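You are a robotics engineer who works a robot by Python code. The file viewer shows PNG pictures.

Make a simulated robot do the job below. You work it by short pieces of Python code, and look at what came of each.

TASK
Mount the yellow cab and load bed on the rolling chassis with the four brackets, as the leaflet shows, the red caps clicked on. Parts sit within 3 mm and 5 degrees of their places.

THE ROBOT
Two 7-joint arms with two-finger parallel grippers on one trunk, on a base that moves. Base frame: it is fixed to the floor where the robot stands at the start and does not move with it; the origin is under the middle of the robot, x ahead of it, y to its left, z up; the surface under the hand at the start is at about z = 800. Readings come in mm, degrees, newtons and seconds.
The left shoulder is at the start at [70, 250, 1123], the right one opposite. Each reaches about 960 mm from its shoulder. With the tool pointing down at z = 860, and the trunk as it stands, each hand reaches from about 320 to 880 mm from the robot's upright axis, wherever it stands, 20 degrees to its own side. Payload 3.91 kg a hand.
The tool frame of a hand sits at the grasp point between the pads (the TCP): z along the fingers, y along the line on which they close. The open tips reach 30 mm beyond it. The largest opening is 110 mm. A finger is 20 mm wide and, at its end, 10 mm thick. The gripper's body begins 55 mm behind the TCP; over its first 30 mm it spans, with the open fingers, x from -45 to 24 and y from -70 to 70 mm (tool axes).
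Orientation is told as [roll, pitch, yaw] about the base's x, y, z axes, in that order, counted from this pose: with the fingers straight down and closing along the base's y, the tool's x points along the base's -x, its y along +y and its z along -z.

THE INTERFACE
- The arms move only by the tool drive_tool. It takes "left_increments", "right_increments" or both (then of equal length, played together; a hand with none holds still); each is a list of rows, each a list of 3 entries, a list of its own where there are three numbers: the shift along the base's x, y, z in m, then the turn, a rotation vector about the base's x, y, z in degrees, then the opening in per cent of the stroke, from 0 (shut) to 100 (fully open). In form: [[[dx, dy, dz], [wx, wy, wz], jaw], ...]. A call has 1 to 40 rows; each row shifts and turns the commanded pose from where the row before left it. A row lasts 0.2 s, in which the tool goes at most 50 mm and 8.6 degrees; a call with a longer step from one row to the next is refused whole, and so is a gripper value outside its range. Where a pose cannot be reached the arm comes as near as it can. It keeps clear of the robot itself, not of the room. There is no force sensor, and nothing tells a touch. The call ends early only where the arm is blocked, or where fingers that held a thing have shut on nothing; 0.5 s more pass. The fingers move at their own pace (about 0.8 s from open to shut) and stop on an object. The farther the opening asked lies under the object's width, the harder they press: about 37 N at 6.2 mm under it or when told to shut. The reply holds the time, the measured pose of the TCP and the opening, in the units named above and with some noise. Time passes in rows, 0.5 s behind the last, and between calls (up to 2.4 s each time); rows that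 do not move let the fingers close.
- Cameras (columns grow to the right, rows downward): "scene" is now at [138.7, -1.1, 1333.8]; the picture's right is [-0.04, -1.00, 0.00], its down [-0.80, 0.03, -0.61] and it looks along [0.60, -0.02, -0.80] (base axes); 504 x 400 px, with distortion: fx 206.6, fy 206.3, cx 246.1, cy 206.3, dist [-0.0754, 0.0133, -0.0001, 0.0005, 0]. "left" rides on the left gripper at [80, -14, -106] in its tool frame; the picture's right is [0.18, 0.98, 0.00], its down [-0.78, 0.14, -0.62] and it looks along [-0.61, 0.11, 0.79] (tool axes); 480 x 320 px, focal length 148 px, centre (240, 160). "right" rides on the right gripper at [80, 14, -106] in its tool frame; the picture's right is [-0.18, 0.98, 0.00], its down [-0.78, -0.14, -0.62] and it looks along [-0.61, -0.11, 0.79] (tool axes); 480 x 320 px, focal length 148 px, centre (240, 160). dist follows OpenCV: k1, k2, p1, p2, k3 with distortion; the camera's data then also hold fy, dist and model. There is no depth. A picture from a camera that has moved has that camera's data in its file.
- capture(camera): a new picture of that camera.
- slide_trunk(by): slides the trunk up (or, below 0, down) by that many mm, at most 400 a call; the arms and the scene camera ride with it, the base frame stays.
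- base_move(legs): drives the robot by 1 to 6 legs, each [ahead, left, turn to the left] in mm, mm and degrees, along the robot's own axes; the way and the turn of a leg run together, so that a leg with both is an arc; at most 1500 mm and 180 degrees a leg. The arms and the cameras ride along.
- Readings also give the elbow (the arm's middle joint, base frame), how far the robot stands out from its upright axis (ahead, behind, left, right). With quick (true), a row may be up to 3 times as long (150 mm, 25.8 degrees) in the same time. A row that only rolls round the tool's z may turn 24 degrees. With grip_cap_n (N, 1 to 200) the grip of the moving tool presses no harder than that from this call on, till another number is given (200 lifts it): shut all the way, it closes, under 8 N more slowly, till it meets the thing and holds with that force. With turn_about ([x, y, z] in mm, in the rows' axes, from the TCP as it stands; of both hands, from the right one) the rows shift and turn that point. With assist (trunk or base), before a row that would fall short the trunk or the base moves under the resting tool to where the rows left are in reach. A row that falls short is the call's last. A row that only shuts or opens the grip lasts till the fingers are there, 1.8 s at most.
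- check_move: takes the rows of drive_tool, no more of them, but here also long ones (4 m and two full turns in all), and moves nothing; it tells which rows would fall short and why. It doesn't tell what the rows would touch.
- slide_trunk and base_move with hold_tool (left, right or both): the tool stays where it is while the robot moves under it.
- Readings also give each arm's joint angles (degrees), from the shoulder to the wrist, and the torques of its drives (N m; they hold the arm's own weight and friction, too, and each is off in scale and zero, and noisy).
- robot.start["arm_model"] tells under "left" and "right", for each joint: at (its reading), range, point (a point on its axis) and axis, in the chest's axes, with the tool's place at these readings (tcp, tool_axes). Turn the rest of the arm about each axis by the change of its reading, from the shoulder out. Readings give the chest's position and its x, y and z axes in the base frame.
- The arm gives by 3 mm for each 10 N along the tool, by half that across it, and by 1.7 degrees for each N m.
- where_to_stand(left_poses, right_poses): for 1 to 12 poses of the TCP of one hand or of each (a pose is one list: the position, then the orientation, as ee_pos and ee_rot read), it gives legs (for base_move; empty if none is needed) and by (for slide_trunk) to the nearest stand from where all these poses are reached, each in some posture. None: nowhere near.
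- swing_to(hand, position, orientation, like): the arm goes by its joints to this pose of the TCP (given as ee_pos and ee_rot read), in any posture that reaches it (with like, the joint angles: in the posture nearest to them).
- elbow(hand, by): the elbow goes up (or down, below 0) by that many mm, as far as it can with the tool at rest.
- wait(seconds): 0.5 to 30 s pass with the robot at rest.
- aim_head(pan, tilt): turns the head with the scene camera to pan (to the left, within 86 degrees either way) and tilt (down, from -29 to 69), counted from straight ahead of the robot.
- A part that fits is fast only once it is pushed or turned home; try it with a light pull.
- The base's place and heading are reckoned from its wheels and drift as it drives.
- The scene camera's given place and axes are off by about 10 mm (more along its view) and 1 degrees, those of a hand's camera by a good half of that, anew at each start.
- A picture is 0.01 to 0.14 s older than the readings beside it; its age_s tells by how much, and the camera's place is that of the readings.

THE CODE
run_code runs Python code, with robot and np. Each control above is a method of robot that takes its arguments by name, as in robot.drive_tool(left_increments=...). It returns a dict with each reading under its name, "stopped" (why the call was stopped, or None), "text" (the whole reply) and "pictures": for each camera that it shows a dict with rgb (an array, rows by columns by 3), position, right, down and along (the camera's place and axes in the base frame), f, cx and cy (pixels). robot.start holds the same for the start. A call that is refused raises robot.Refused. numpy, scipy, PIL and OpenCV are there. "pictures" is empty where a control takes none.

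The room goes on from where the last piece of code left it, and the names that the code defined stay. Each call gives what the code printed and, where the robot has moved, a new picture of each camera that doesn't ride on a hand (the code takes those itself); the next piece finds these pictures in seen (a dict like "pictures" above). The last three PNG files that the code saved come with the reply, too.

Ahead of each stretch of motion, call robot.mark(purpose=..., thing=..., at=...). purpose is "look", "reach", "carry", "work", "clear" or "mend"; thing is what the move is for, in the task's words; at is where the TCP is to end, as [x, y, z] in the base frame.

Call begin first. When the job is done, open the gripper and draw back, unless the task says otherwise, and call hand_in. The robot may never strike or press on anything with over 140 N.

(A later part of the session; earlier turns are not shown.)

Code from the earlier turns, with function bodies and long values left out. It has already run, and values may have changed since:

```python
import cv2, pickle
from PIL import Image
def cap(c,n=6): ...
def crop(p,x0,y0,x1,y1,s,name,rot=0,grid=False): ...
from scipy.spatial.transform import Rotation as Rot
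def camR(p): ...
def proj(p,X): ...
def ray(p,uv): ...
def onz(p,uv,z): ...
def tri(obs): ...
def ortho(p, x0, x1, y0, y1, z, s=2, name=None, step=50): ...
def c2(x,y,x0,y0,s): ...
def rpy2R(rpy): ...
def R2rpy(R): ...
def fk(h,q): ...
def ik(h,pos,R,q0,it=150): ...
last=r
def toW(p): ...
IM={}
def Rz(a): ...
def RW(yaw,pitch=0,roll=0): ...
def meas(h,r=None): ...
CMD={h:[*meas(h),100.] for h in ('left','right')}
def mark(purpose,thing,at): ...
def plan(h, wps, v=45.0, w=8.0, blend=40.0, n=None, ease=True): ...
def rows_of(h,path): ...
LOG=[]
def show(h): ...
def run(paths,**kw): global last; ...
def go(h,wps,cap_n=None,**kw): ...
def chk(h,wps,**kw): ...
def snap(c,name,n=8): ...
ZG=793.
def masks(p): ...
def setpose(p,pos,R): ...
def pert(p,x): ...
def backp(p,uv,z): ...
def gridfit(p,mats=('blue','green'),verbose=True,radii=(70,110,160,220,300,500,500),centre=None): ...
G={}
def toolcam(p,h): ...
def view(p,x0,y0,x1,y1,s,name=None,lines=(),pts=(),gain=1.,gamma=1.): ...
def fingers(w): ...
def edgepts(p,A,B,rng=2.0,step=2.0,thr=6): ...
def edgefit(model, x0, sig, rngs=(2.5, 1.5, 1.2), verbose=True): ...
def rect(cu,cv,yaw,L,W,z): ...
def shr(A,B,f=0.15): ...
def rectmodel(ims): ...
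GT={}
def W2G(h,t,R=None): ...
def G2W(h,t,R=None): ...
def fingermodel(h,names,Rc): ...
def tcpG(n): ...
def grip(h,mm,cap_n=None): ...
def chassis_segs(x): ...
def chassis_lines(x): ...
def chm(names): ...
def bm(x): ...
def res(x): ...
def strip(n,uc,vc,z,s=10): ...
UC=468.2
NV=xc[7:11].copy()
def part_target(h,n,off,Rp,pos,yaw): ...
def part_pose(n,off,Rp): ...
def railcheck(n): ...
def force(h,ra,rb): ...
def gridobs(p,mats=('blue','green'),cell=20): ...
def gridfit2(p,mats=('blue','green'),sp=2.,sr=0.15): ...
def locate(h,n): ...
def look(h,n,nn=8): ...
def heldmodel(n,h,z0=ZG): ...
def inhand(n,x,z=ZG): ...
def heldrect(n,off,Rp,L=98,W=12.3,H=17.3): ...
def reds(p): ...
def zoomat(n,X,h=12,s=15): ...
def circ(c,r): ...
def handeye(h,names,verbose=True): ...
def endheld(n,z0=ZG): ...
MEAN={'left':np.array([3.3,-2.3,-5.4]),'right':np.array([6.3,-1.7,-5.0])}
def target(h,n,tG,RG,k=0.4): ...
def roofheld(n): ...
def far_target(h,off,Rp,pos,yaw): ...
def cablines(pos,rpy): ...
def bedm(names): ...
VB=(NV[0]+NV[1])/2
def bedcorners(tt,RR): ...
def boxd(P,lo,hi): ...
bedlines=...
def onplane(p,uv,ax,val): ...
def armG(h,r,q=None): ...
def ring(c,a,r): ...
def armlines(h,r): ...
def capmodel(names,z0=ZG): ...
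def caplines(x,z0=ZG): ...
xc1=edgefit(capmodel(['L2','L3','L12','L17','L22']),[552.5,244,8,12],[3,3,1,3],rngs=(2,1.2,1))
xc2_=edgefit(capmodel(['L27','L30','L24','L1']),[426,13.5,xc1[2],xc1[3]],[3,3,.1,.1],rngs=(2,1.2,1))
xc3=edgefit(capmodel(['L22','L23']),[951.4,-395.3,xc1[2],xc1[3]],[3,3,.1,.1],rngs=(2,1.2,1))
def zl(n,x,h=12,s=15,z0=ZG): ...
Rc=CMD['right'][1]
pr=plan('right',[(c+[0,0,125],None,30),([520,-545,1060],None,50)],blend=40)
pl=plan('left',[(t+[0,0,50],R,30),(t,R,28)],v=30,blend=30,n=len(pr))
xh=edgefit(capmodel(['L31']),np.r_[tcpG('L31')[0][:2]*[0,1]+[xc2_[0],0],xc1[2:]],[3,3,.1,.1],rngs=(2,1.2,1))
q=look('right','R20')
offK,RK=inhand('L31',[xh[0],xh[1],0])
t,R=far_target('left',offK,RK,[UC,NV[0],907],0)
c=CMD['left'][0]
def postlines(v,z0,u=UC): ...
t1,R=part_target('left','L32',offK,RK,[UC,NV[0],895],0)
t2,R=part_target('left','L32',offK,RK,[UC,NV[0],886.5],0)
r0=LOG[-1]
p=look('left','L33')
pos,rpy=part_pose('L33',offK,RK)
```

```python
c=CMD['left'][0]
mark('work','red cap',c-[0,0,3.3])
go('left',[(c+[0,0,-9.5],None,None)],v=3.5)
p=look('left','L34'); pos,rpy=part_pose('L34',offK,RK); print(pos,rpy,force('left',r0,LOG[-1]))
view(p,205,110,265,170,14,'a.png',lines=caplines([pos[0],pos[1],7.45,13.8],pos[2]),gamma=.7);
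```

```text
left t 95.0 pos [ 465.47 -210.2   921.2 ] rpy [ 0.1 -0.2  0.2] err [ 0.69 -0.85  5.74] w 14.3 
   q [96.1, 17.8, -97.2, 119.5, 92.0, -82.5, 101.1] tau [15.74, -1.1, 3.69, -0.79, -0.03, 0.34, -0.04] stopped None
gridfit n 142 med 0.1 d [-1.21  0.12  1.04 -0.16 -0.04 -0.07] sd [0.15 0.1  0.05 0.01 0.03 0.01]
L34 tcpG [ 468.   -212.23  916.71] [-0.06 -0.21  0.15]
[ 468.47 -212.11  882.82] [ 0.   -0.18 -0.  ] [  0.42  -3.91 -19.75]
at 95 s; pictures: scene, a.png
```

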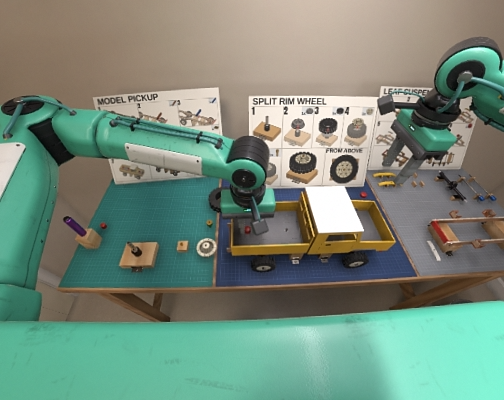

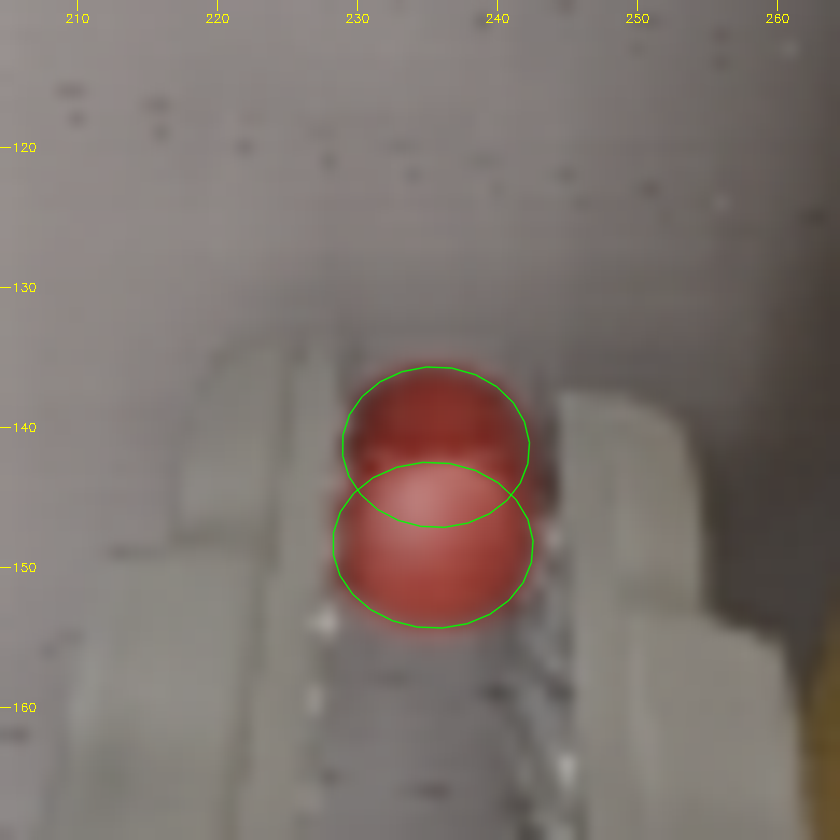

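```python
c=CMD['left'][0]
go('left',[(c+[0,0,8.2],None,None)],v=6)
p=look('left','L35'); pos,rpy=part_pose('L35',offK,RK); print(pos,rpy,force('left',r0,LOG[-1]))
def bedfit(n,verbose=True):
    def m(x):
        R=Rot.from_euler('xyz',[x[3],x[4],-90+x[5]],degrees=True).as_matrix(); o=np.array([UC,VB,880])+x[:3]; out=[]
        for dd in (0,6):
            c=[o+R@a for a in rect(0,0,0,176-dd,128-dd,40)]
            out+=[(G[n],*shr(c[0],c[1],.08)),(G[n],*shr(c[2],c[3],.08)),(G[n],*shr(c[3],c[0],.08))]
        return out
    return edgefit(m,np.zeros(6),[.5,.5,3,2,2,.5],rngs=(1.5,1.2,1),verbose=verbose)
for n in ('L32','L34','L35'): bedfit(n)
a,b=G['L34']['rgb'].astype(float),G['L35']['rgb'].astype(float); b*=a.mean()/b.mean()
Image.fromarray(np.clip(128+3*(b-a),0,255).astype(np.uint8)[:220]).resize((1440,660),Image.BICUBIC).save('a.png')
Image.fromarray(np.hstack([view(G[n],205,70,305,190,7,gamma=.7) for n in ('L34','L35')])).save('b.png')
```

```text
left t 96.0 pos [ 464.95 -209.85  922.9 ] rpy [ 0.1 -0.1  0.2] err [ 0.17 -0.5  -0.76] w 14.3 
   q [96.1, 17.9, -97.0, 119.6, 92.3, -82.6, 101.1] tau [23.55, 0.82, 10.17, -1.03, 0.13, -0.09, -0.02] stopped None
gridfit n 139 med 0.1 d [-0.08 -0.25  0.26 -0.13  0.06 -0.08] sd [0.15 0.1  0.05 0.02 0.04 0.01]
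L35 tcpG [ 468.43 -212.21  917.5 ] [-0.03 -0.02  0.14]
[ 468.79 -212.07  883.6 ] [ 0.03  0.02 -0.01] [0.68 0.13 2.32]
fit [ 0.6   1.19  0.45  0.11 -1.59 -0.08] sd [0.48 0.31 0.64 0.4  0.23 0.09] n 364 med 0.13
fit [ 1.96 -0.28 -1.1   0.85  1.22  0.4 ] sd [0.5  0.34 0.58 0.39 0.17 0.08] n 330 med 0.12
fit [-0.07 -0.44 -0.37  1.9   0.34 -0.14] sd [0.35 0.24 0.43 0.29 0.21 0.09] n 221 med 0.22
at 96 s; pictures: scene, a.png, b.png
```

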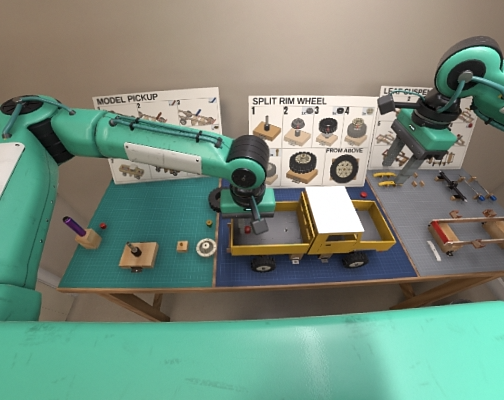

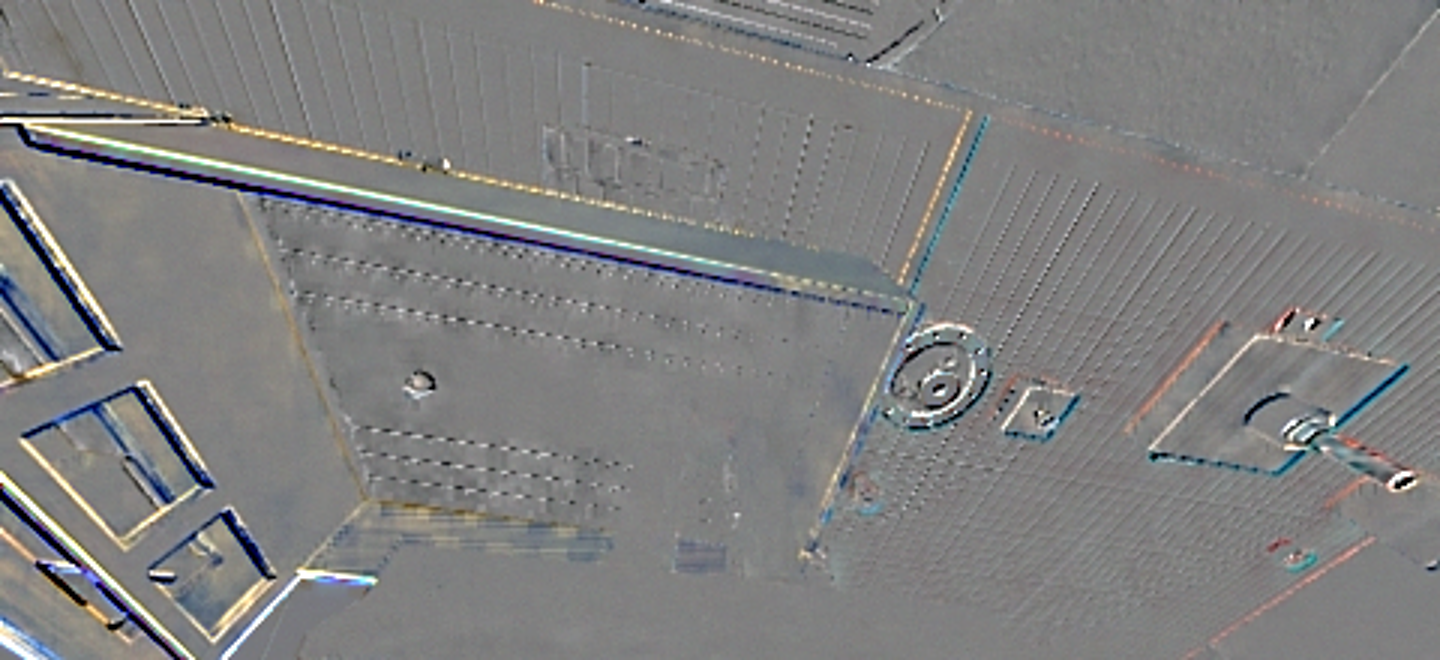

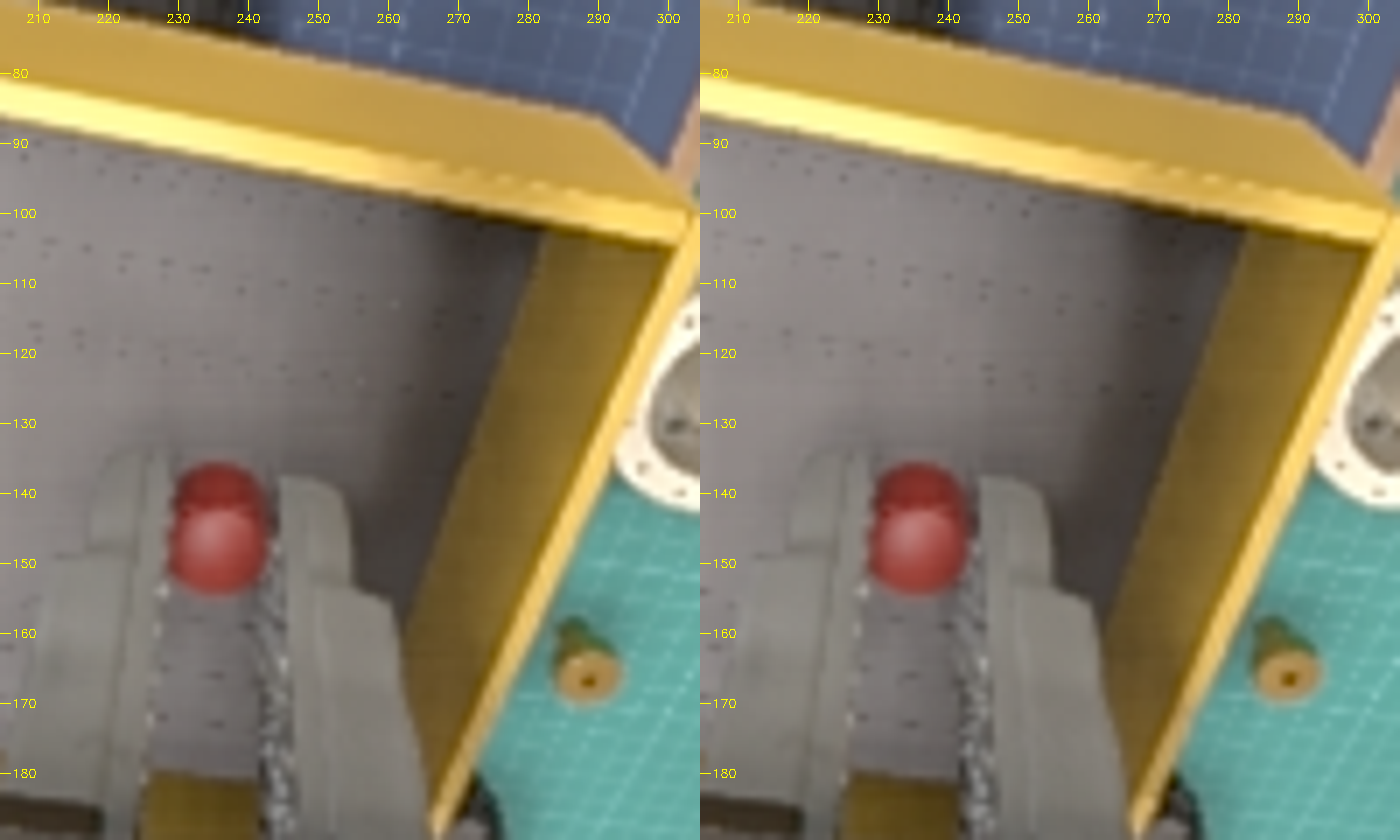

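```python
c=CMD['left'][0]; Rc=CMD['left'][1]
mark('clear','red cap',c+[0,0,65])
run({'left':[(c+[0,0,-3.2],Rc,0.),(c+[0,0,-3.2],Rc,0.),(c+[0,0,-2.5],Rc,28/1.1)]})
Rg=RW(-172,-10); tg=np.array([xc1[0],xc1[1],ZG+7.3])-Rg@[0,0,27]
t=tg-MEAN['left']
mark('reach','second red cap',t)
c=CMD['left'][0]
wp=[(c+[0,0,68],None,30),([510,20,995],RW(-90,-5),30),([t[0]+8,t[1]-4,985],Rg,30),(t+[3,0,40],Rg,30)]
chk('left',wp,blend=35)
go('left',wp,blend=35)
p=look('left','L36')
view(p,0,0,480,320,3,'a.png',lines=caplines(xc1)+[circ([494.5,254.3,917],11)]);
```

```text
left t 96.9 pos [ 464.96 -210.57  922.2 ] rpy [-0.3  0.   0.2] err [ 0.18 -1.23  1.04] w 27.5 
   q [95.9, 17.8, -97.1, 119.5, 92.0, -82.4, 101.2] tau [21.73, 0.71, 9.97, 0.06, 0.1, 0.03, 0.07] stopped None
every row is in reach
left t 102.8 pos [555.99 247.69 870.5 ] rpy [  -0.1  -10.1 -171.9] err [-0.69 -0.26 -1.79] w 30.9 
   q [84.0, 72.8, -91.9, 104.1, 92.6, -90.8, -140.9] tau [15.23, 1.57, 10.4, 0.51, 0.22, -0.37, 0.02] stopped None
gridfit n 225 med 0.1 d [ 2.63  1.41  0.12  0.03 -0.04 -0.  ] sd [0.1  0.06 0.09 0.02 0.03 0.02]
L36 tcpG [562.21 247.4  864.93] [  -0.12  -10.08 -171.88]
at 103 s; pictures: scene, a.png
```

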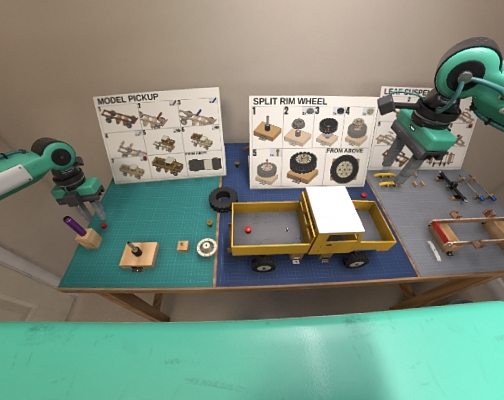

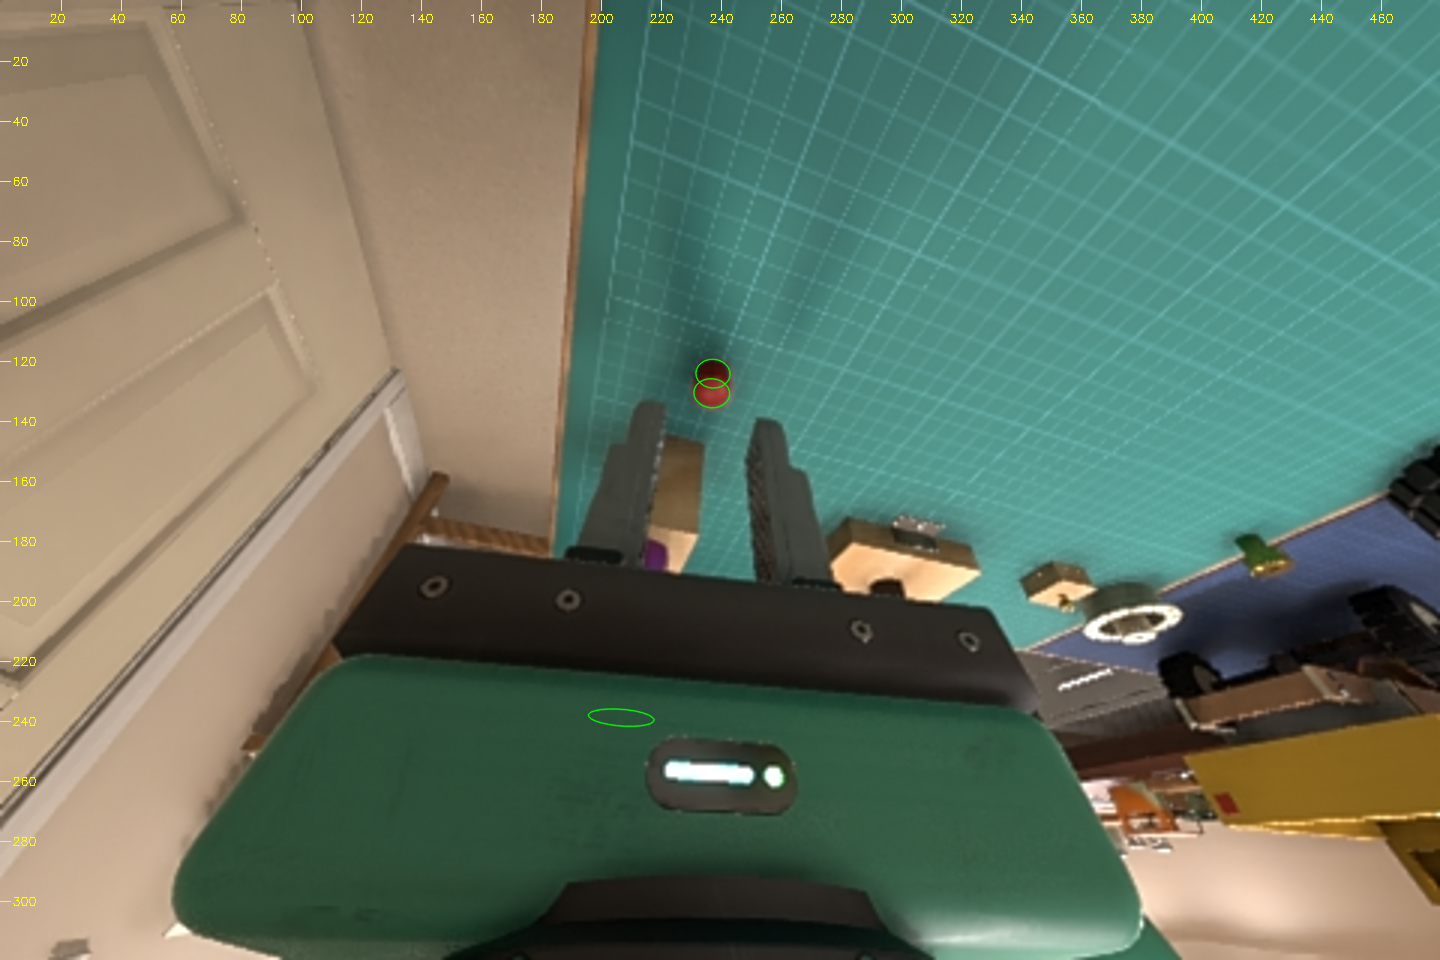

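```python
t,R=target('left','L36',tg,Rg,k=0.3)
go('left',[(t,R,28)],v=25)
grip('left',0,37)
p=look('left','L37')
tt,RR=tcpG('L37'); g=tt+RR@[0,0,27]; e=RR[:,1]; g0=xc1[:2]+e[:2]*((g[:2]-xc1[:2])@e[:2])
xh=edgefit(capmodel(['L37']),np.r_[g0,xc1[2:]],[3,3,.1,.1],rngs=(2,1.2,1))
offK,RK=inhand('L37',[xh[0],xh[1],-172])
view(p,205,115,265,175,14,'a.png',lines=caplines(xh),gamma=.7);
```

```text
left t 104.5 pos [550.78 245.27 832.5 ] rpy [  -0.1  -10.1 -171.9] err [-1.35 -1.46 -1.16] w 27.9 
   q [80.2, 72.2, -92.9, 104.0, 90.4, -86.6, -140.5] tau [15.99, 2.14, 10.02, 1.16, 0.17, -0.17, -0.01] stopped None
left t 105.1 pos [550.71 245.4  832.6 ] rpy [  -0.1  -10.2 -171.9] err [-1.42 -1.34 -1.06] w 14.6 
   q [80.2, 72.2, -92.9, 103.9, 90.4, -86.6, -140.5] tau [16.31, 2.59, 9.66, 0.18, 0.17, -0.22, -0.01] stopped None
gridfit n 255 med 0.1 d [ 3.51  0.01  1.07  0.06 -0.09  0.02] sd [0.08 0.04 0.06 0.02 0.03 0.01]
L37 tcpG [557.87 243.72 827.87] [  -0.14  -10.13 -171.86]
fit [552.88 242.95   7.36  13.8 ] sd [0.12 0.14 0.08 0.11] n 28 med 0.53
in hand [ 1.16  0.15 35.22] [-0.13 10.13  0.13]
at 105 s; pictures: scene, a.png
```

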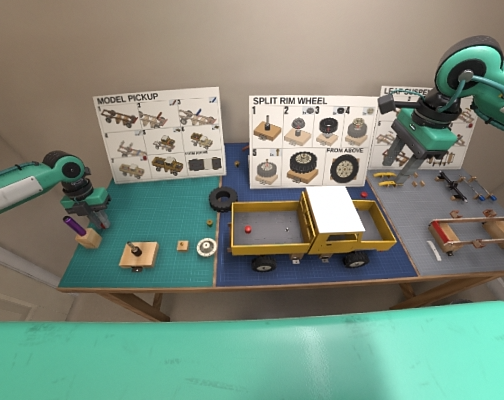

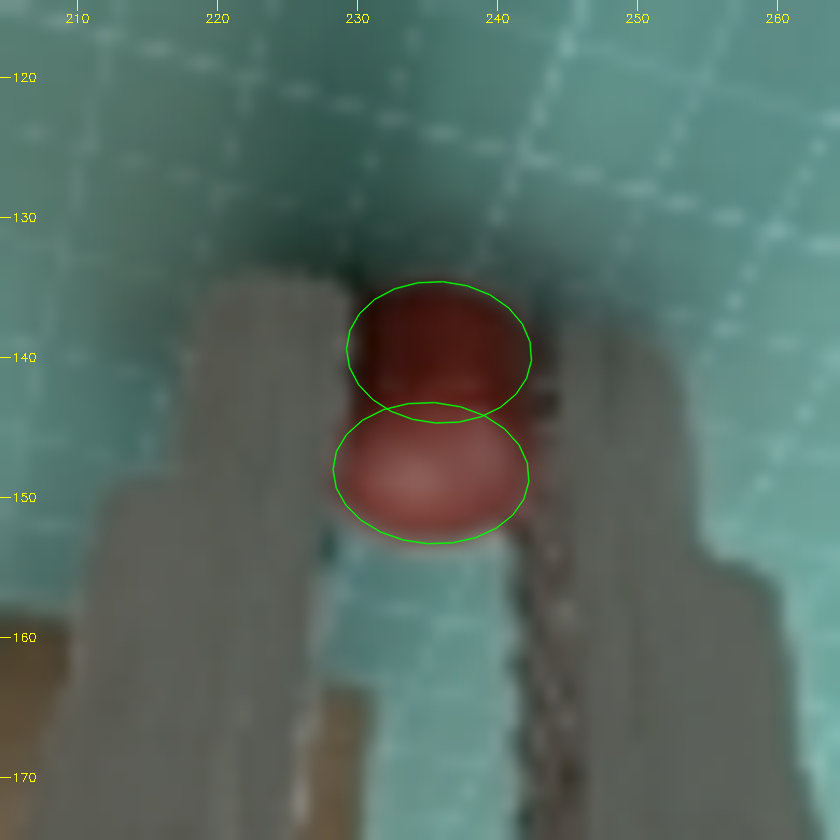

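```python
t,R=far_target('left',offK,RK,[UC-.8,NV[1]-1.2,905],-90); print(t,R2rpy(R))
mark('carry','second red cap',t-[0,0,22])
c=CMD['left'][0]
go('left',[(c+[8,0,150],None,None),([t[0]+3,t[1]+22,990],R,None),(t+[0,2,15],R,None),(t,R,None)],blend=35,v=44)
p=look('left','L38'); pos,rpy=part_pose('L38',offK,RK); print(pos,rpy)
view(p,205,110,265,170,16,'a.png',lines=caplines([pos[0],pos[1],7.45,13.8],pos[2])+postlines(NV[1],880),gamma=.7)
view(p,0,0,480,240,3,'b.png',lines=bedlines(np.array([UC,VB,880]),[0,0,-90])[:1]+caplines([UC,NV[0],7.45,13.8],883));
```

```text
[ 464.03 -305.65  945.27] [ -0.14 -10.13 -89.86]
left t 109.9 pos [ 464.46 -306.6   945.1 ] rpy [ -0.4 -10.4 -89.8] err [ 0.43 -0.96 -0.17] w 14.5 
   q [94.4, 9.0, -92.4, 112.0, 91.2, -76.6, 13.1] tau [23.31, -0.11, 10.54, -0.86, 0.23, 0.03, -0.09] stopped None
gridfit n 54 med 0.1 d [ 1.65  2.6  -0.95  0.05 -0.19  0.11] sd [0.5  0.55 0.61 0.08 0.12 0.07]
L38 tcpG [ 470.3  -305.66  938.55] [ -0.23 -10.35 -89.71]
[ 470.33 -310.85  903.7 ] [ -0.08  -0.22 -89.86]
at 110 s; pictures: scene, a.png, b.png
```

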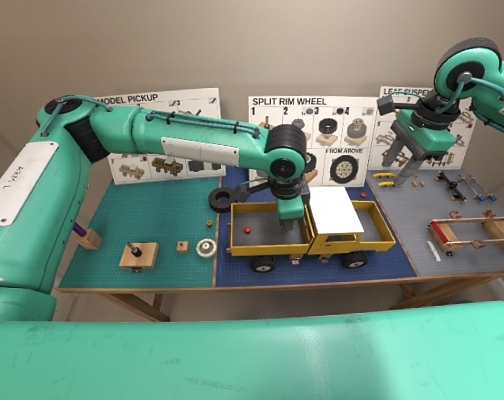

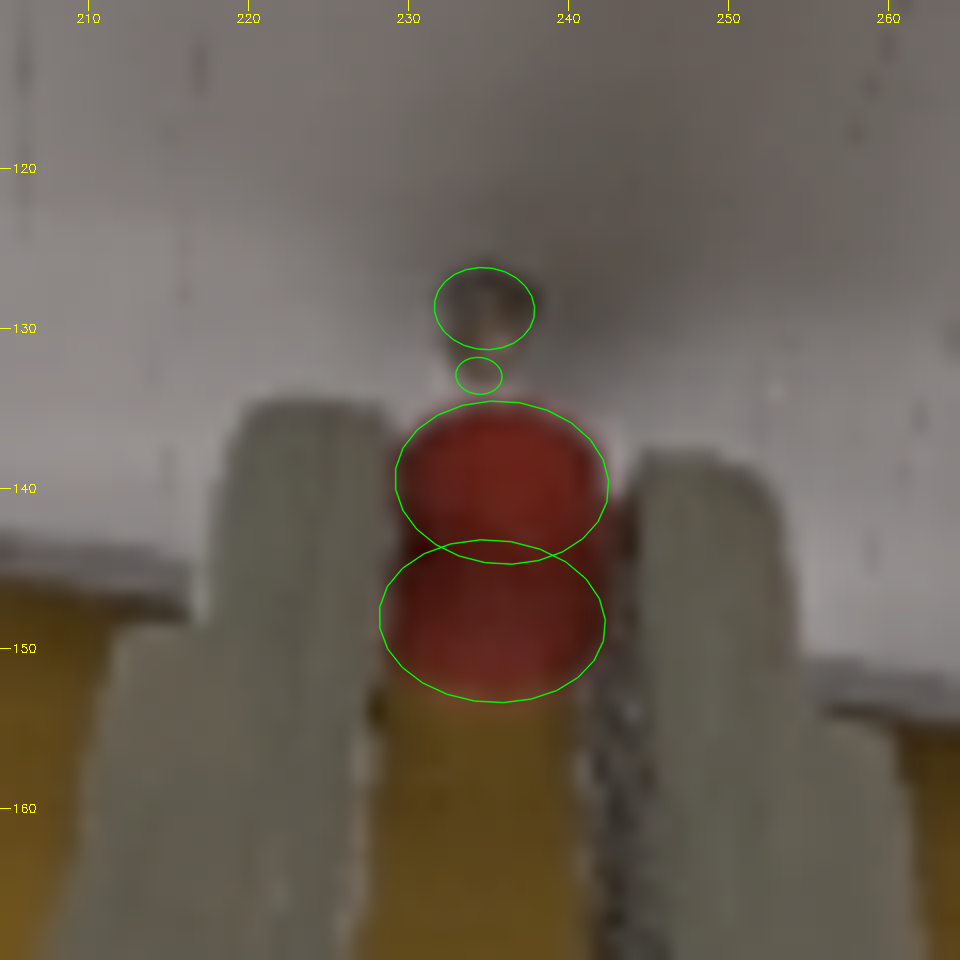

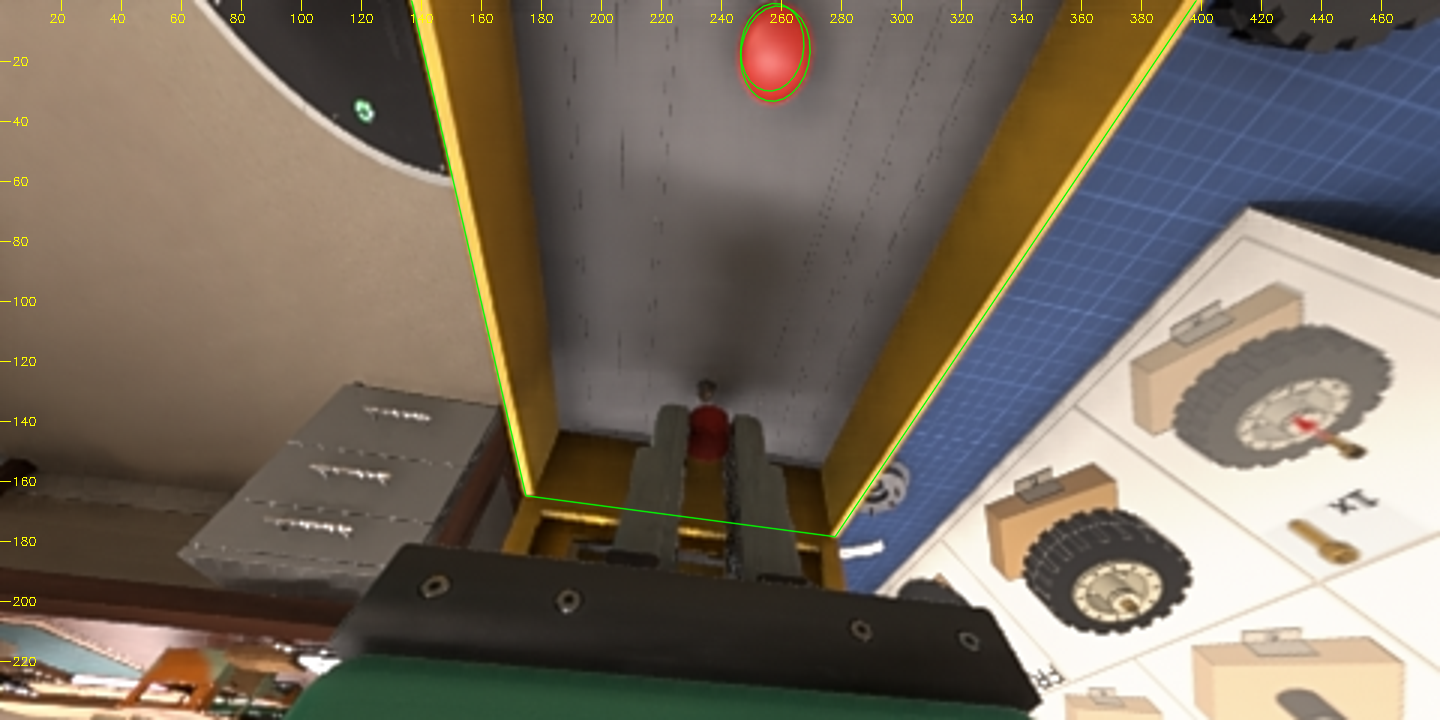

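```python
t1,R=part_target('left','L38',offK,RK,[UC+.2,NV[1]-.3,895],-90)
t2,R=part_target('left','L38',offK,RK,[UC+.2,NV[1]-.3,886.5],-90)
r0=LOG[-1]
go('left',[(t1,R,None),(t2,R,None)],v=5,blend=2)
p=look('left','L39'); pos,rpy=part_pose('L39',offK,RK); print(pos,rpy,force('left',r0,LOG[-1]))
view(p,205,110,265,170,14,'a.png',lines=caplines([pos[0],pos[1],7.45,13.8],pos[2]),gamma=.7);
```

```text
left t 111.2 pos [ 463.63 -307.    927.1 ] rpy [ -0.4 -10.4 -89.8] err [ 0.38 -0.88 -0.47] w 14.5 
   q [92.9, 8.8, -93.8, 112.2, 89.1, -75.6, 13.6] tau [22.39, 1.06, 10.48, 0.13, 0.01, 0.17, 0.03] stopped None
gridfit n 35 med 0.1 d [ 1.48  2.39 -0.41  0.01 -0.05  0.03] sd [0.42 0.66 0.57 0.09 0.11 0.09]
L39 tcpG [ 468.91 -306.35  921.14] [ -0.37 -10.39 -89.76]
[ 468.85 -311.57  886.29] [ -0.23  -0.27 -89.94] [-0.97  2.7  -0.02]
at 111 s; pictures: scene, a.png
```

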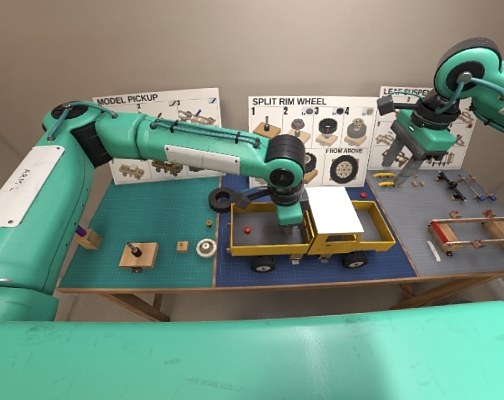

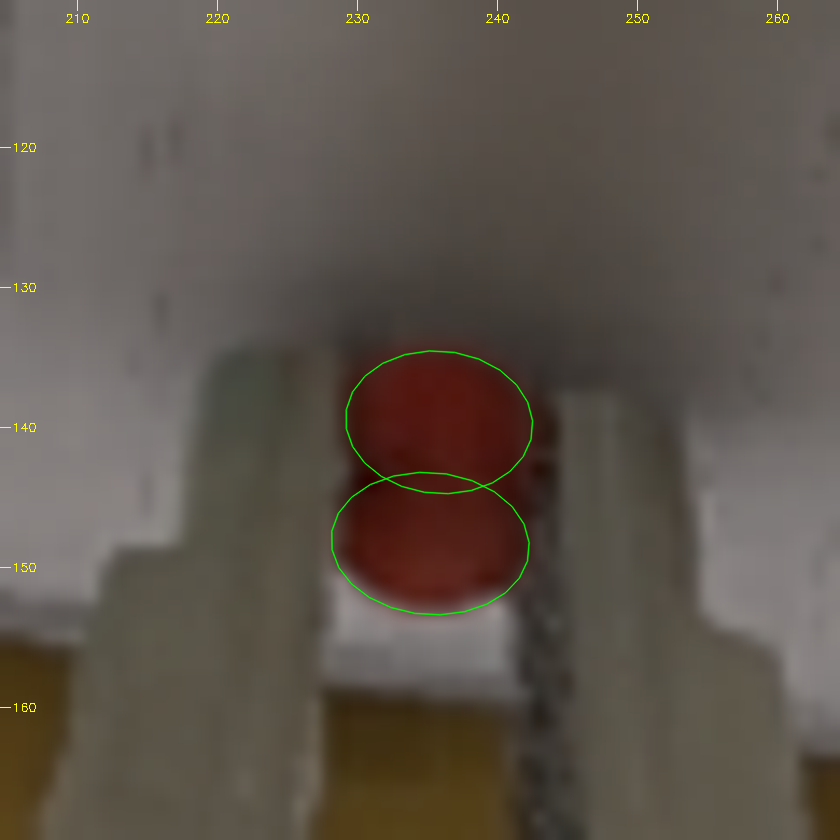

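```python
import inspect
c=CMD['left'][0].copy(); r0=dict(last)
mark('work','red cap on the front bed post',c+[0,0,-9.5])
go('left',[(c+[0,0,-9.5],None,None)],v=3.5)
look('left','L40'); print(part_pose('L40',offK,RK), force('left',r0,last))
view(G['L40'],140,100,340,260,4,'a.png')
```

```text
left t 112.4 pos [ 463.46 -306.85  923.2 ] rpy [ -0.3 -10.3 -89.8] err [ 0.21 -0.73  5.13] w 14.5 
   q [92.6, 8.7, -94.1, 112.0, 88.6, -75.5, 13.6] tau [17.0, 0.08, 4.26, -0.28, -0.05, -0.15, -0.07] stopped None
gridfit n 35 med 0.1 d [ 1.9   2.05  0.24 -0.03 -0.02  0.03] sd [0.41 0.59 0.55 0.09 0.1  0.08]
L40 tcpG [ 469.13 -306.6   917.96] [ -0.31 -10.33 -89.75]
(array([ 469.11, -311.78,  883.1 ]), array([ -0.16,  -0.2 , -89.92])) [  0.78  -2.59 -16.76]
at 112 s; pictures: scene, a.png
```

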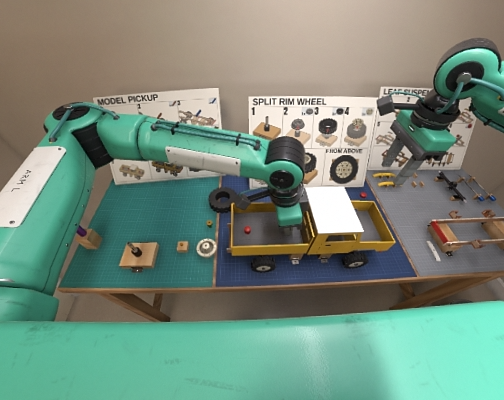

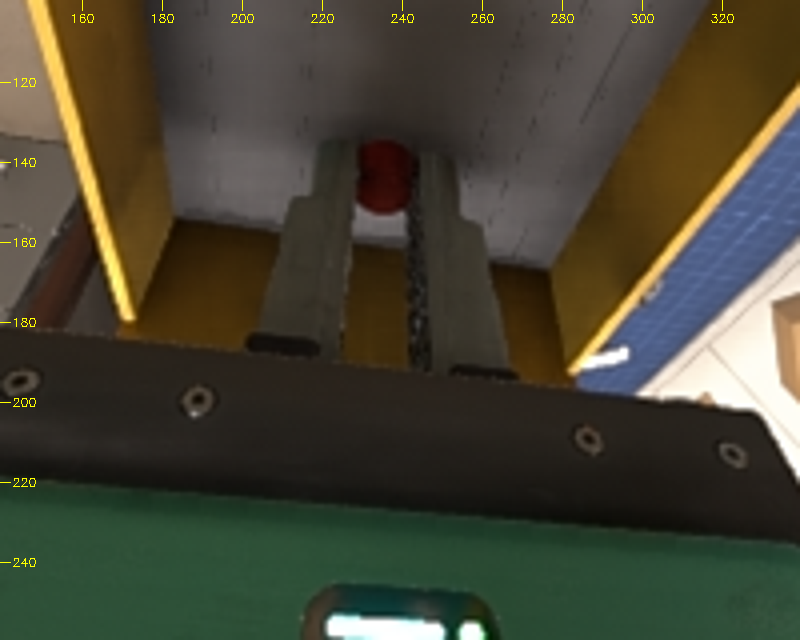

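```python
c1=CMD['left'][0].copy()
mark('work','light pull on the red cap on the front bed post',c1+[0,0,8.2])
go('left',[(c1+[0,0,8.2],None,None)],v=4.5)
look('left','L41'); print(part_pose('L41',offK,RK), force('left',r0,last))
from PIL import Image
a=G['L40']['rgb'].astype(float); b=G['L41']['rgb'].astype(float); a0=G['L39']['rgb'].astype(float)
d=np.clip(128+4*(b-a),0,255).astype(np.uint8); d0=np.clip(128+4*(a0-a),0,255).astype(np.uint8)
Image.fromarray(np.vstack([d[:220],d0[:220]])).resize((1200,1100)).save('a.png')
```

```text
left t 113.4 pos [ 463.51 -306.66  924.2 ] rpy [ -0.4 -10.1 -89.7] err [ 0.26 -0.54 -2.07] w 14.5 
   q [92.7, 8.7, -94.0, 112.0, 88.9, -75.7, 13.6] tau [23.33, 0.69, 11.22, -0.59, -0.14, 0.07, 0.09] stopped None
gridfit n 36 med 0.1 d [ 1.97  1.74 -0.43 -0.05 -0.   -0.01] sd [0.41 0.55 0.54 0.08 0.1  0.07]
L41 tcpG [ 469.16 -306.76  918.32] [ -0.42 -10.15 -89.69]
(array([ 469.07, -311.83,  883.45]), array([ -0.27,  -0.03, -89.88])) [ 1.07 -1.49  1.44]
at 113 s; pictures: scene, a.png
```

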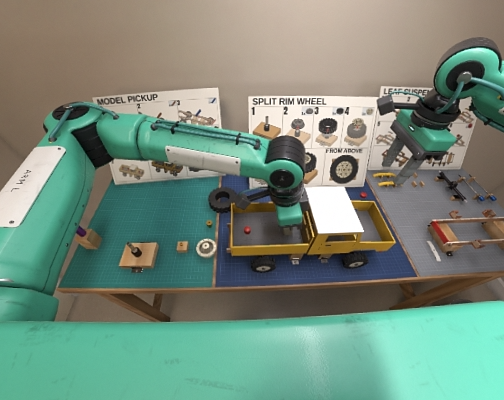

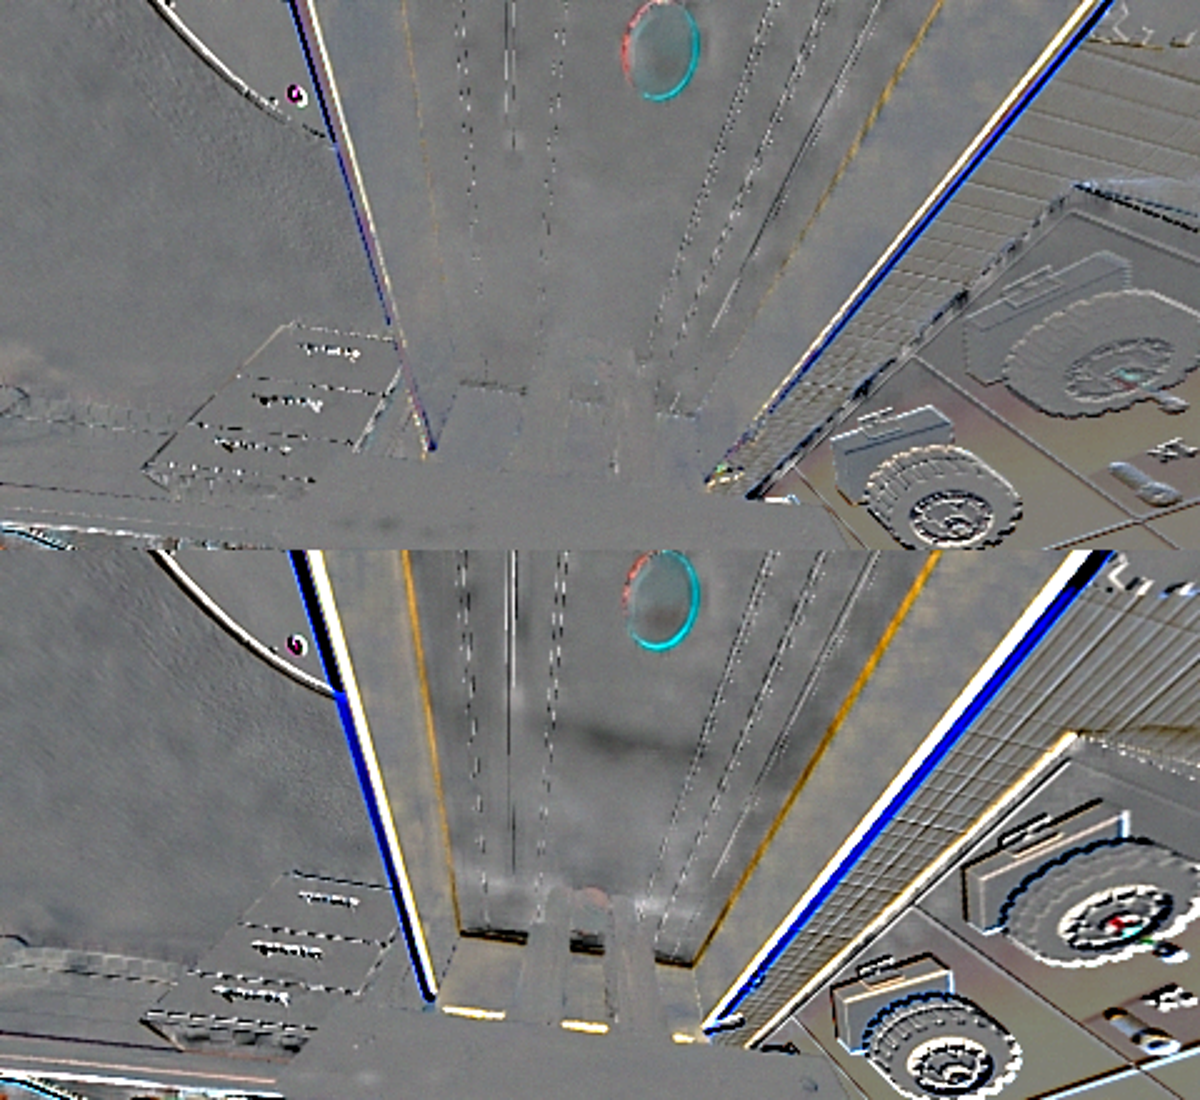

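```python
for r in LOG[-12:]:
    print(round(r['t'],1), meas('left',r)[0], r['left_width'], r['left_joint torques'])
for n in ['L32','L33','L34','L35','L36','L37','L38','L39','L40','L41']:
    if n in G: print(n, tcpG(n)[0], G[n]['cmd'][0], G[n]['tcp'][0]-G[n]['cmd'][0])
```

```text
92.6 [ 463.06 -210.68  947.4 ] 14.3 [22.09, 0.89, 9.87, -0.68, 0.16, -0.04, -0.11]
93.9 [ 464.37 -210.83  926.1 ] 14.3 [22.22, 0.05, 9.2, -0.4, 0.08, 0.06, -0.04]
95.0 [ 465.47 -210.2   921.2 ] 14.3 [15.74, -1.1, 3.69, -0.79, -0.03, 0.34, -0.04]
96.0 [ 464.95 -209.85  922.9 ] 14.3 [23.55, 0.82, 10.17, -1.03, 0.13, -0.09, -0.02]
96.9 [ 464.96 -210.57  922.2 ] 27.5 [21.73, 0.71, 9.97, 0.06, 0.1, 0.03, 0.07]
102.8 [555.99 247.69 870.5 ] 30.9 [15.23, 1.57, 10.4, 0.51, 0.22, -0.37, 0.02]
104.5 [550.78 245.27 832.5 ] 27.9 [15.99, 2.14, 10.02, 1.16, 0.17, -0.17, -0.01]
105.1 [550.71 245.4  832.6 ] 14.6 [16.31, 2.59, 9.66, 0.18, 0.17, -0.22, -0.01]
109.9 [ 464.46 -306.6   945.1 ] 14.5 [23.31, -0.11, 10.54, -0.86, 0.23, 0.03, -0.09]
111.2 [ 463.63 -307.    927.1 ] 14.5 [22.39, 1.06, 10.48, 0.13, 0.01, 0.17, 0.03]
112.4 [ 463.46 -306.85  923.2 ] 14.5 [17.0, 0.08, 4.26, -0.28, -0.05, -0.15, -0.07]
113.4 [ 463.51 -306.66  924.2 ] 14.5 [23.33, 0.69, 11.22, -0.59, -0.14, 0.07, 0.09]
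L32 [ 467.43 -212.65  942.29] [ 464.53 -209.72  946.3 ] [-1.47 -0.96  1.1 ]
L33 [ 467.62 -212.07  920.22] [ 464.78 -209.34  924.96] [-0.41 -1.49  1.14]
L34 [ 468.   -212.23  916.71] [ 464.78 -209.34  915.46] [ 0.69 -0.85  5.74]
L35 [ 468.43 -212.21  917.5 ] [ 464.78 -209.34  923.66] [ 0.17 -0.5  -0.76]
L36 [562.21 247.4  864.93] [556.69 247.95 872.29] [-0.69 -0.26 -1.79]
L37 [557.87 243.72 827.87] [552.13 246.73 833.66] [-1.42 -1.34 -1.06]
L38 [ 470.3  -305.66  938.55] [ 464.03 -305.65  945.27] [ 0.43 -0.96 -0.17]
L39 [ 468.91 -306.35  921.14] [ 463.25 -306.12  927.57] [ 0.38 -0.88 -0.47]
L40 [ 469.13 -306.6   917.96] [ 463.25 -306.12  918.07] [ 0.21 -0.73  5.13]
L41 [ 469.16 -306.76  918.32] [ 463.25 -306.12  926.27] [ 0.26 -0.54 -2.07]
at 113 s; pictures: none, as the robot has not moved
```

```python
c2_=CMD['left'][0].copy()
end=np.array([430,0,1015.])
mark('clear','red cap on the front bed post',end)
p1=plan('left',[(c2_+[0,0,-1.6],None,28)],v=3,n=3)
p1=[(p,R,28/1.1) for p,R,j in p1]
save=list(CMD['left']); CMD['left']=list(p1[-1])
p2=plan('left',[(c2_+[0,4,85],None,None),(end,-80,None)],v=40)
CMD['left']=save
run({'left':p1+[p1[-1]]+p2})
for h in ['left','right']:
    print(h, [ (j['range']) for j in robot.start['arm_model'][h]['joints']] if 'joints' in robot.start['arm_model'][h] else robot.start['arm_model'][h])
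print(GT)
print({k:v for k,v in last.items() if k not in('pictures','text')})
```

```text
left t 117.7 pos [ 430.93   -0.92 1012.2 ] rpy [ -0.4  -0.1 -80.2] err [ 0.93 -0.92 -2.8 ] w 27.7 
   q [102.3, 54.6, -86.9, 137.8, 104.7, -93.2, 3.5] tau [17.08, -2.83, 8.02, -2.17, 0.3, -0.16, -0.01] stopped None
left {'at': [116.65, 68.24, -79.26, 118.41, 117.52, -115.26, 57.38], 'range': [[-66.0, 170.0], [-23.0, 147.0], [-147.0, 147.0], [2.0, 144.0], [-164.0, 164.0], [-115.0, 115.0], [-172.0, 172.0]], 'point': [[65.8, 172.7, 0.8], [65.8, 248.3, 1.0], [105.5, 359.7, 21.2], [212.7, 612.4, 80.1], [282.9, 534.9, 139.2], [404.8, 343.0, 246.9], [405.1, 343.1, 191.9]], 'axis': [[0.0, -1.0, -0.0015], [-0.4518, -0.0014, 0.8921], [-0.3307, -0.9285, -0.1689], [0.5983, -0.0679, -0.7984], [-0.4846, 0.7629, -0.428], [-0.8424, -0.5389, -0.0067], [-0.0065, -0.0023, 1.0]], 'slides': [False, False, False, False, False, False, False], 'tcp': [406.0, 343.4, 56.9], 'tool_axes': [[-1.0, 0.0003, -0.0065], [0.0003, 1.0, 0.0023], [0.0065, 0.0023, -1.0]]}
right {'at': [96.5, 9.09, -70.19, 83.01, -85.96, 111.31, -104.21], 'range': [[-66.0, 170.0], [-23.0, 147.0], [-147.0, 147.0], [2.0, 144.0], [-164.0, 164.0], [-115.0, 115.0], [-172.0, 172.0]], 'point': [[65.8, -176.1, 0.3], [65.9, -251.7, 0.2], [183.5, -270.7, 14.0], [460.3, -296.4, 53.4], [506.3, -195.0, 98.2], [563.3, 32.0, 190.5], [563.6, 32.1, 135.5]], 'axis': [[0.0, -1.0, -0.0015], [0.1169, 0.0015, -0.9931], [0.9807, -0.1582, 0.1152], [-0.1632, -0.3361, 0.9276], [0.2265, 0.9023, 0.3668], [-0.9693, 0.2457, -0.0057], [0.0064, 0.0021, -1.0]], 'slides': [False, False, False, False, False, False, False], 'tcp': [564.5, 32.4, 0.5], 'tool_axes': [[-1.0, 0.0002, -0.0064], [0.0002, 1.0, 0.0021], [0.0064, 0.0021, -1.0]]}
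{'right': (array([ 5.29, -1.06, -5.44]), array([[ 1.,  0., -0.],
       [-0.,  1.,  0.],
       [ 0., -0.,  1.]])), 'left': (array([ 3.63, -1.75, -5.58]), array([[ 1., -0.,  0.],
       [ 0.,  1.,  0.],
       [-0., -0.,  1.]]))}
{'stopped': None, 't': 117.7, 'left_ee_pos': [416.1, 112.1, 1012.2], 'left_ee_rot': [-0.4, -0.1, -65.0], 'left_width': 27.7, 'left_joint angles': [102.3, 54.6, -86.9, 137.8, 104.7, -93.2, 3.5], 'left_joint torques': [17.08, -2.83, 8.02, -2.17, 0.3, -0.16, -0.01], 'left_elbow': [259.6, 446.7, 1177.2], 'right_ee_pos': [646.3, -388.8, 1057.3], 'right_ee_rot': [0.4, -0.2, -74.7], 'right_width': 48.5, 'right_joint angles': [106.9, 69.9, -88.6, 120.4, -76.7, 101.7, -38.0], 'right_joint torques': [15.7, -4.89, 6.17, -4.65, -0.07, 0.0, 0.09], 'right_elbow': [484.9, -714.3, 1169.3], "left joints allow a turn about the tool's z of": [180.0, -170.0], 'trunk travel left (down, up)': [-558.0, 382.0], 'robot x, y, heading': [106.9, -180.8, 15.6], 'stands out': [518.0, 290.0, 634.0, 693.0], 'chest position': [111.6, -177.7, 1122.7], 'chest axes': [[0.9639, 0.2661, -0.003], [-0.2661, 0.9639, 0.0003], [0.003, 0.0005, 1.0]], 'head pan, tilt': [-2.2, 52.5]}
at 118 s; pictures: scene
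```

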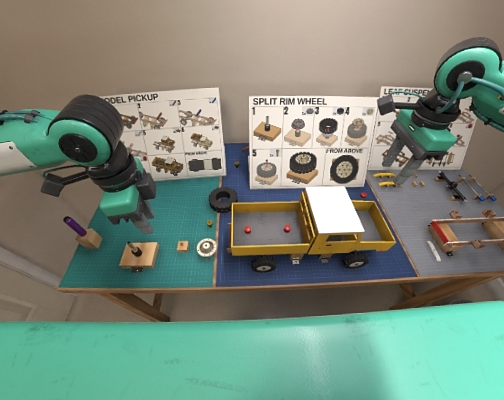

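```python
print(list(IM.keys())); print(xc3)
P=np.array([949,-393.4,800.])
for n in IM:
    p=G.get(n,IM[n])
    try:
        uv=proj(p,P); 
        d=P-p['position']; 
        # height of the ray at leaflet top
        s=(843-p['position'][0])/d[0]; q=p['position']+s*d
        if q[2]>1060 or q[1]>-229 or q[1]<-650: print(n,uv,p['position'],q)
    except Exception as e: print(n,e)
```

```text
['S0', 'L0', 'R0', 'S1', 'L1', 'R1', 'R2', 'S2', 'R3', 'R4', 'R5', 'R6', 'R7', 'R8', 'R9', 'R10', 'R11', 'L2', 'R12', 'L3', 'L4', 'L5', 'L6', 'L7', 'L8', 'L9', 'S3', 'L10', 'L11', 'L12', 'L13', 'L14', 'L15', 'L16', 'L17', 'L18', 'L19', 'L20', 'L21', 'L22', 'L23', 'L24', 'R13', 'L25', 'R14', 'L26', 'R15', 'L27', 'R16', 'R17', 'L28', 'R18', 'L29', 'R19', 'L30', 'S4', 'L31', 'R20', 'L32', 'L33', 'L34', 'L35', 'L36', 'L37', 'L38', 'L39', 'L40', 'L41']
[ 949.09 -393.37    7.47   13.88]
L36 [2712.19 -330.07] [662.54 273.49 955.9 ] [ 843.   -146.62  857.69]
L37 [ 7469.99 -1032.28] [658.27 269.83 918.77] [ 843.   -151.59  843.3 ]
at 118 s; pictures: none, as the robot has not moved
```

```python
nrm=np.array([-(1060-797),0,143.]); nrm/=np.linalg.norm(nrm); p0=np.array([700,0,797.])
tiles=[]
for n in IM:
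    p=G.get(n,IM[n]); uv=proj(p,P); d=P-p['position']; s=((p0-p['position'])@nrm)/(d@nrm); q=p['position']+s*d
    if (q[2]>1060 or q[1]>-229 or q[1]<-650) and 0<uv[0]<480 and 0<uv[1]<320:
        print(n,uv,p['position'],q)
        x0=int(np.clip(uv[0]-50,0,380)); y0=int(np.clip(uv[1]-35,0,250))
        a=view(p,x0,y0,x0+100,y0+70,4,gamma=0.6); cv2.putText(a,n,(300,260),0,0.8,(0,255,255),2); tiles.append(a)
while len(tiles)%3: tiles.append(np.zeros_like(tiles[0]))
Image.fromarray(np.vstack([np.hstack(tiles[i:i+3]) for i in range(0,len(tiles),3)])).save('a.png')
```

```text
L0 [123.85 194.06] [ 412.56  231.97 1277.84] [ 782.35 -199.12  948.45]
L17 [426.72 260.14] [448.83 300.07 980.36] [ 742.18 -106.65  874.58]
L18 [437.94 271.34] [442.49 300.17 941.26] [734.2  -99.28 859.9 ]
L22 [ 28.02 193.79] [ 562.18   84.77 1045.56] [ 765.1  -166.08  916.74]
L23 [ 13.33 205.1 ] [ 562.83   82.49 1012.36] [ 758.57 -158.73  904.72]
at 118 s; pictures: a.png
```

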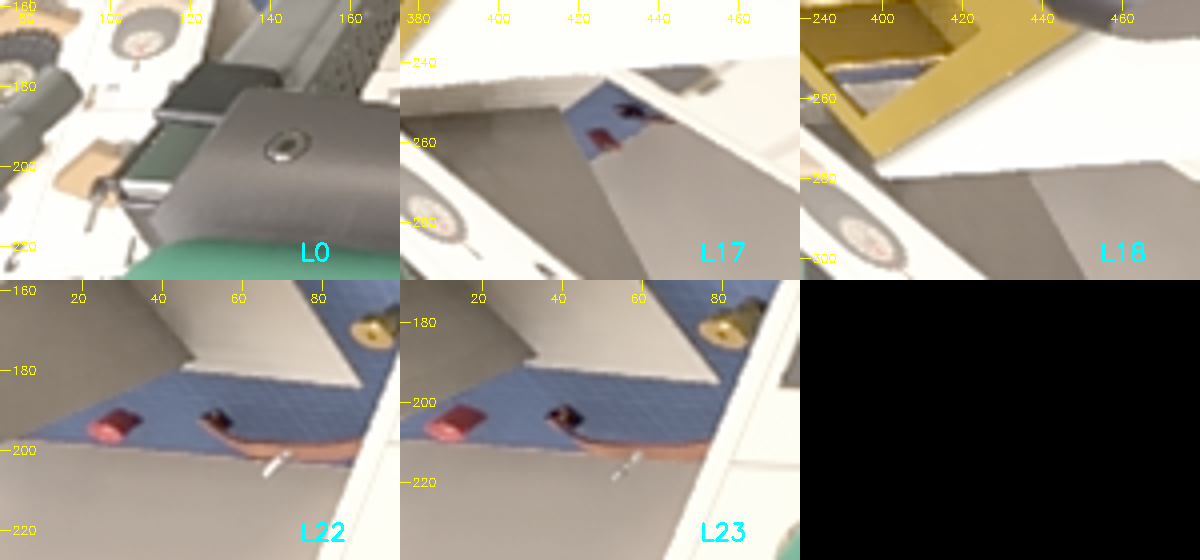

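```python
view(IM['S1'],85,80,235,190,8,'a.png')
Image.fromarray(np.vstack([np.hstack([IM[n]['rgb'].astype(np.uint8) for n in r]) for r in [['L0','L1','L2'],['L22','L30','L31'],['L36','R20','R0']]])).save('b.png')
```

```text
at 118 s; pictures: a.png, b.png
```

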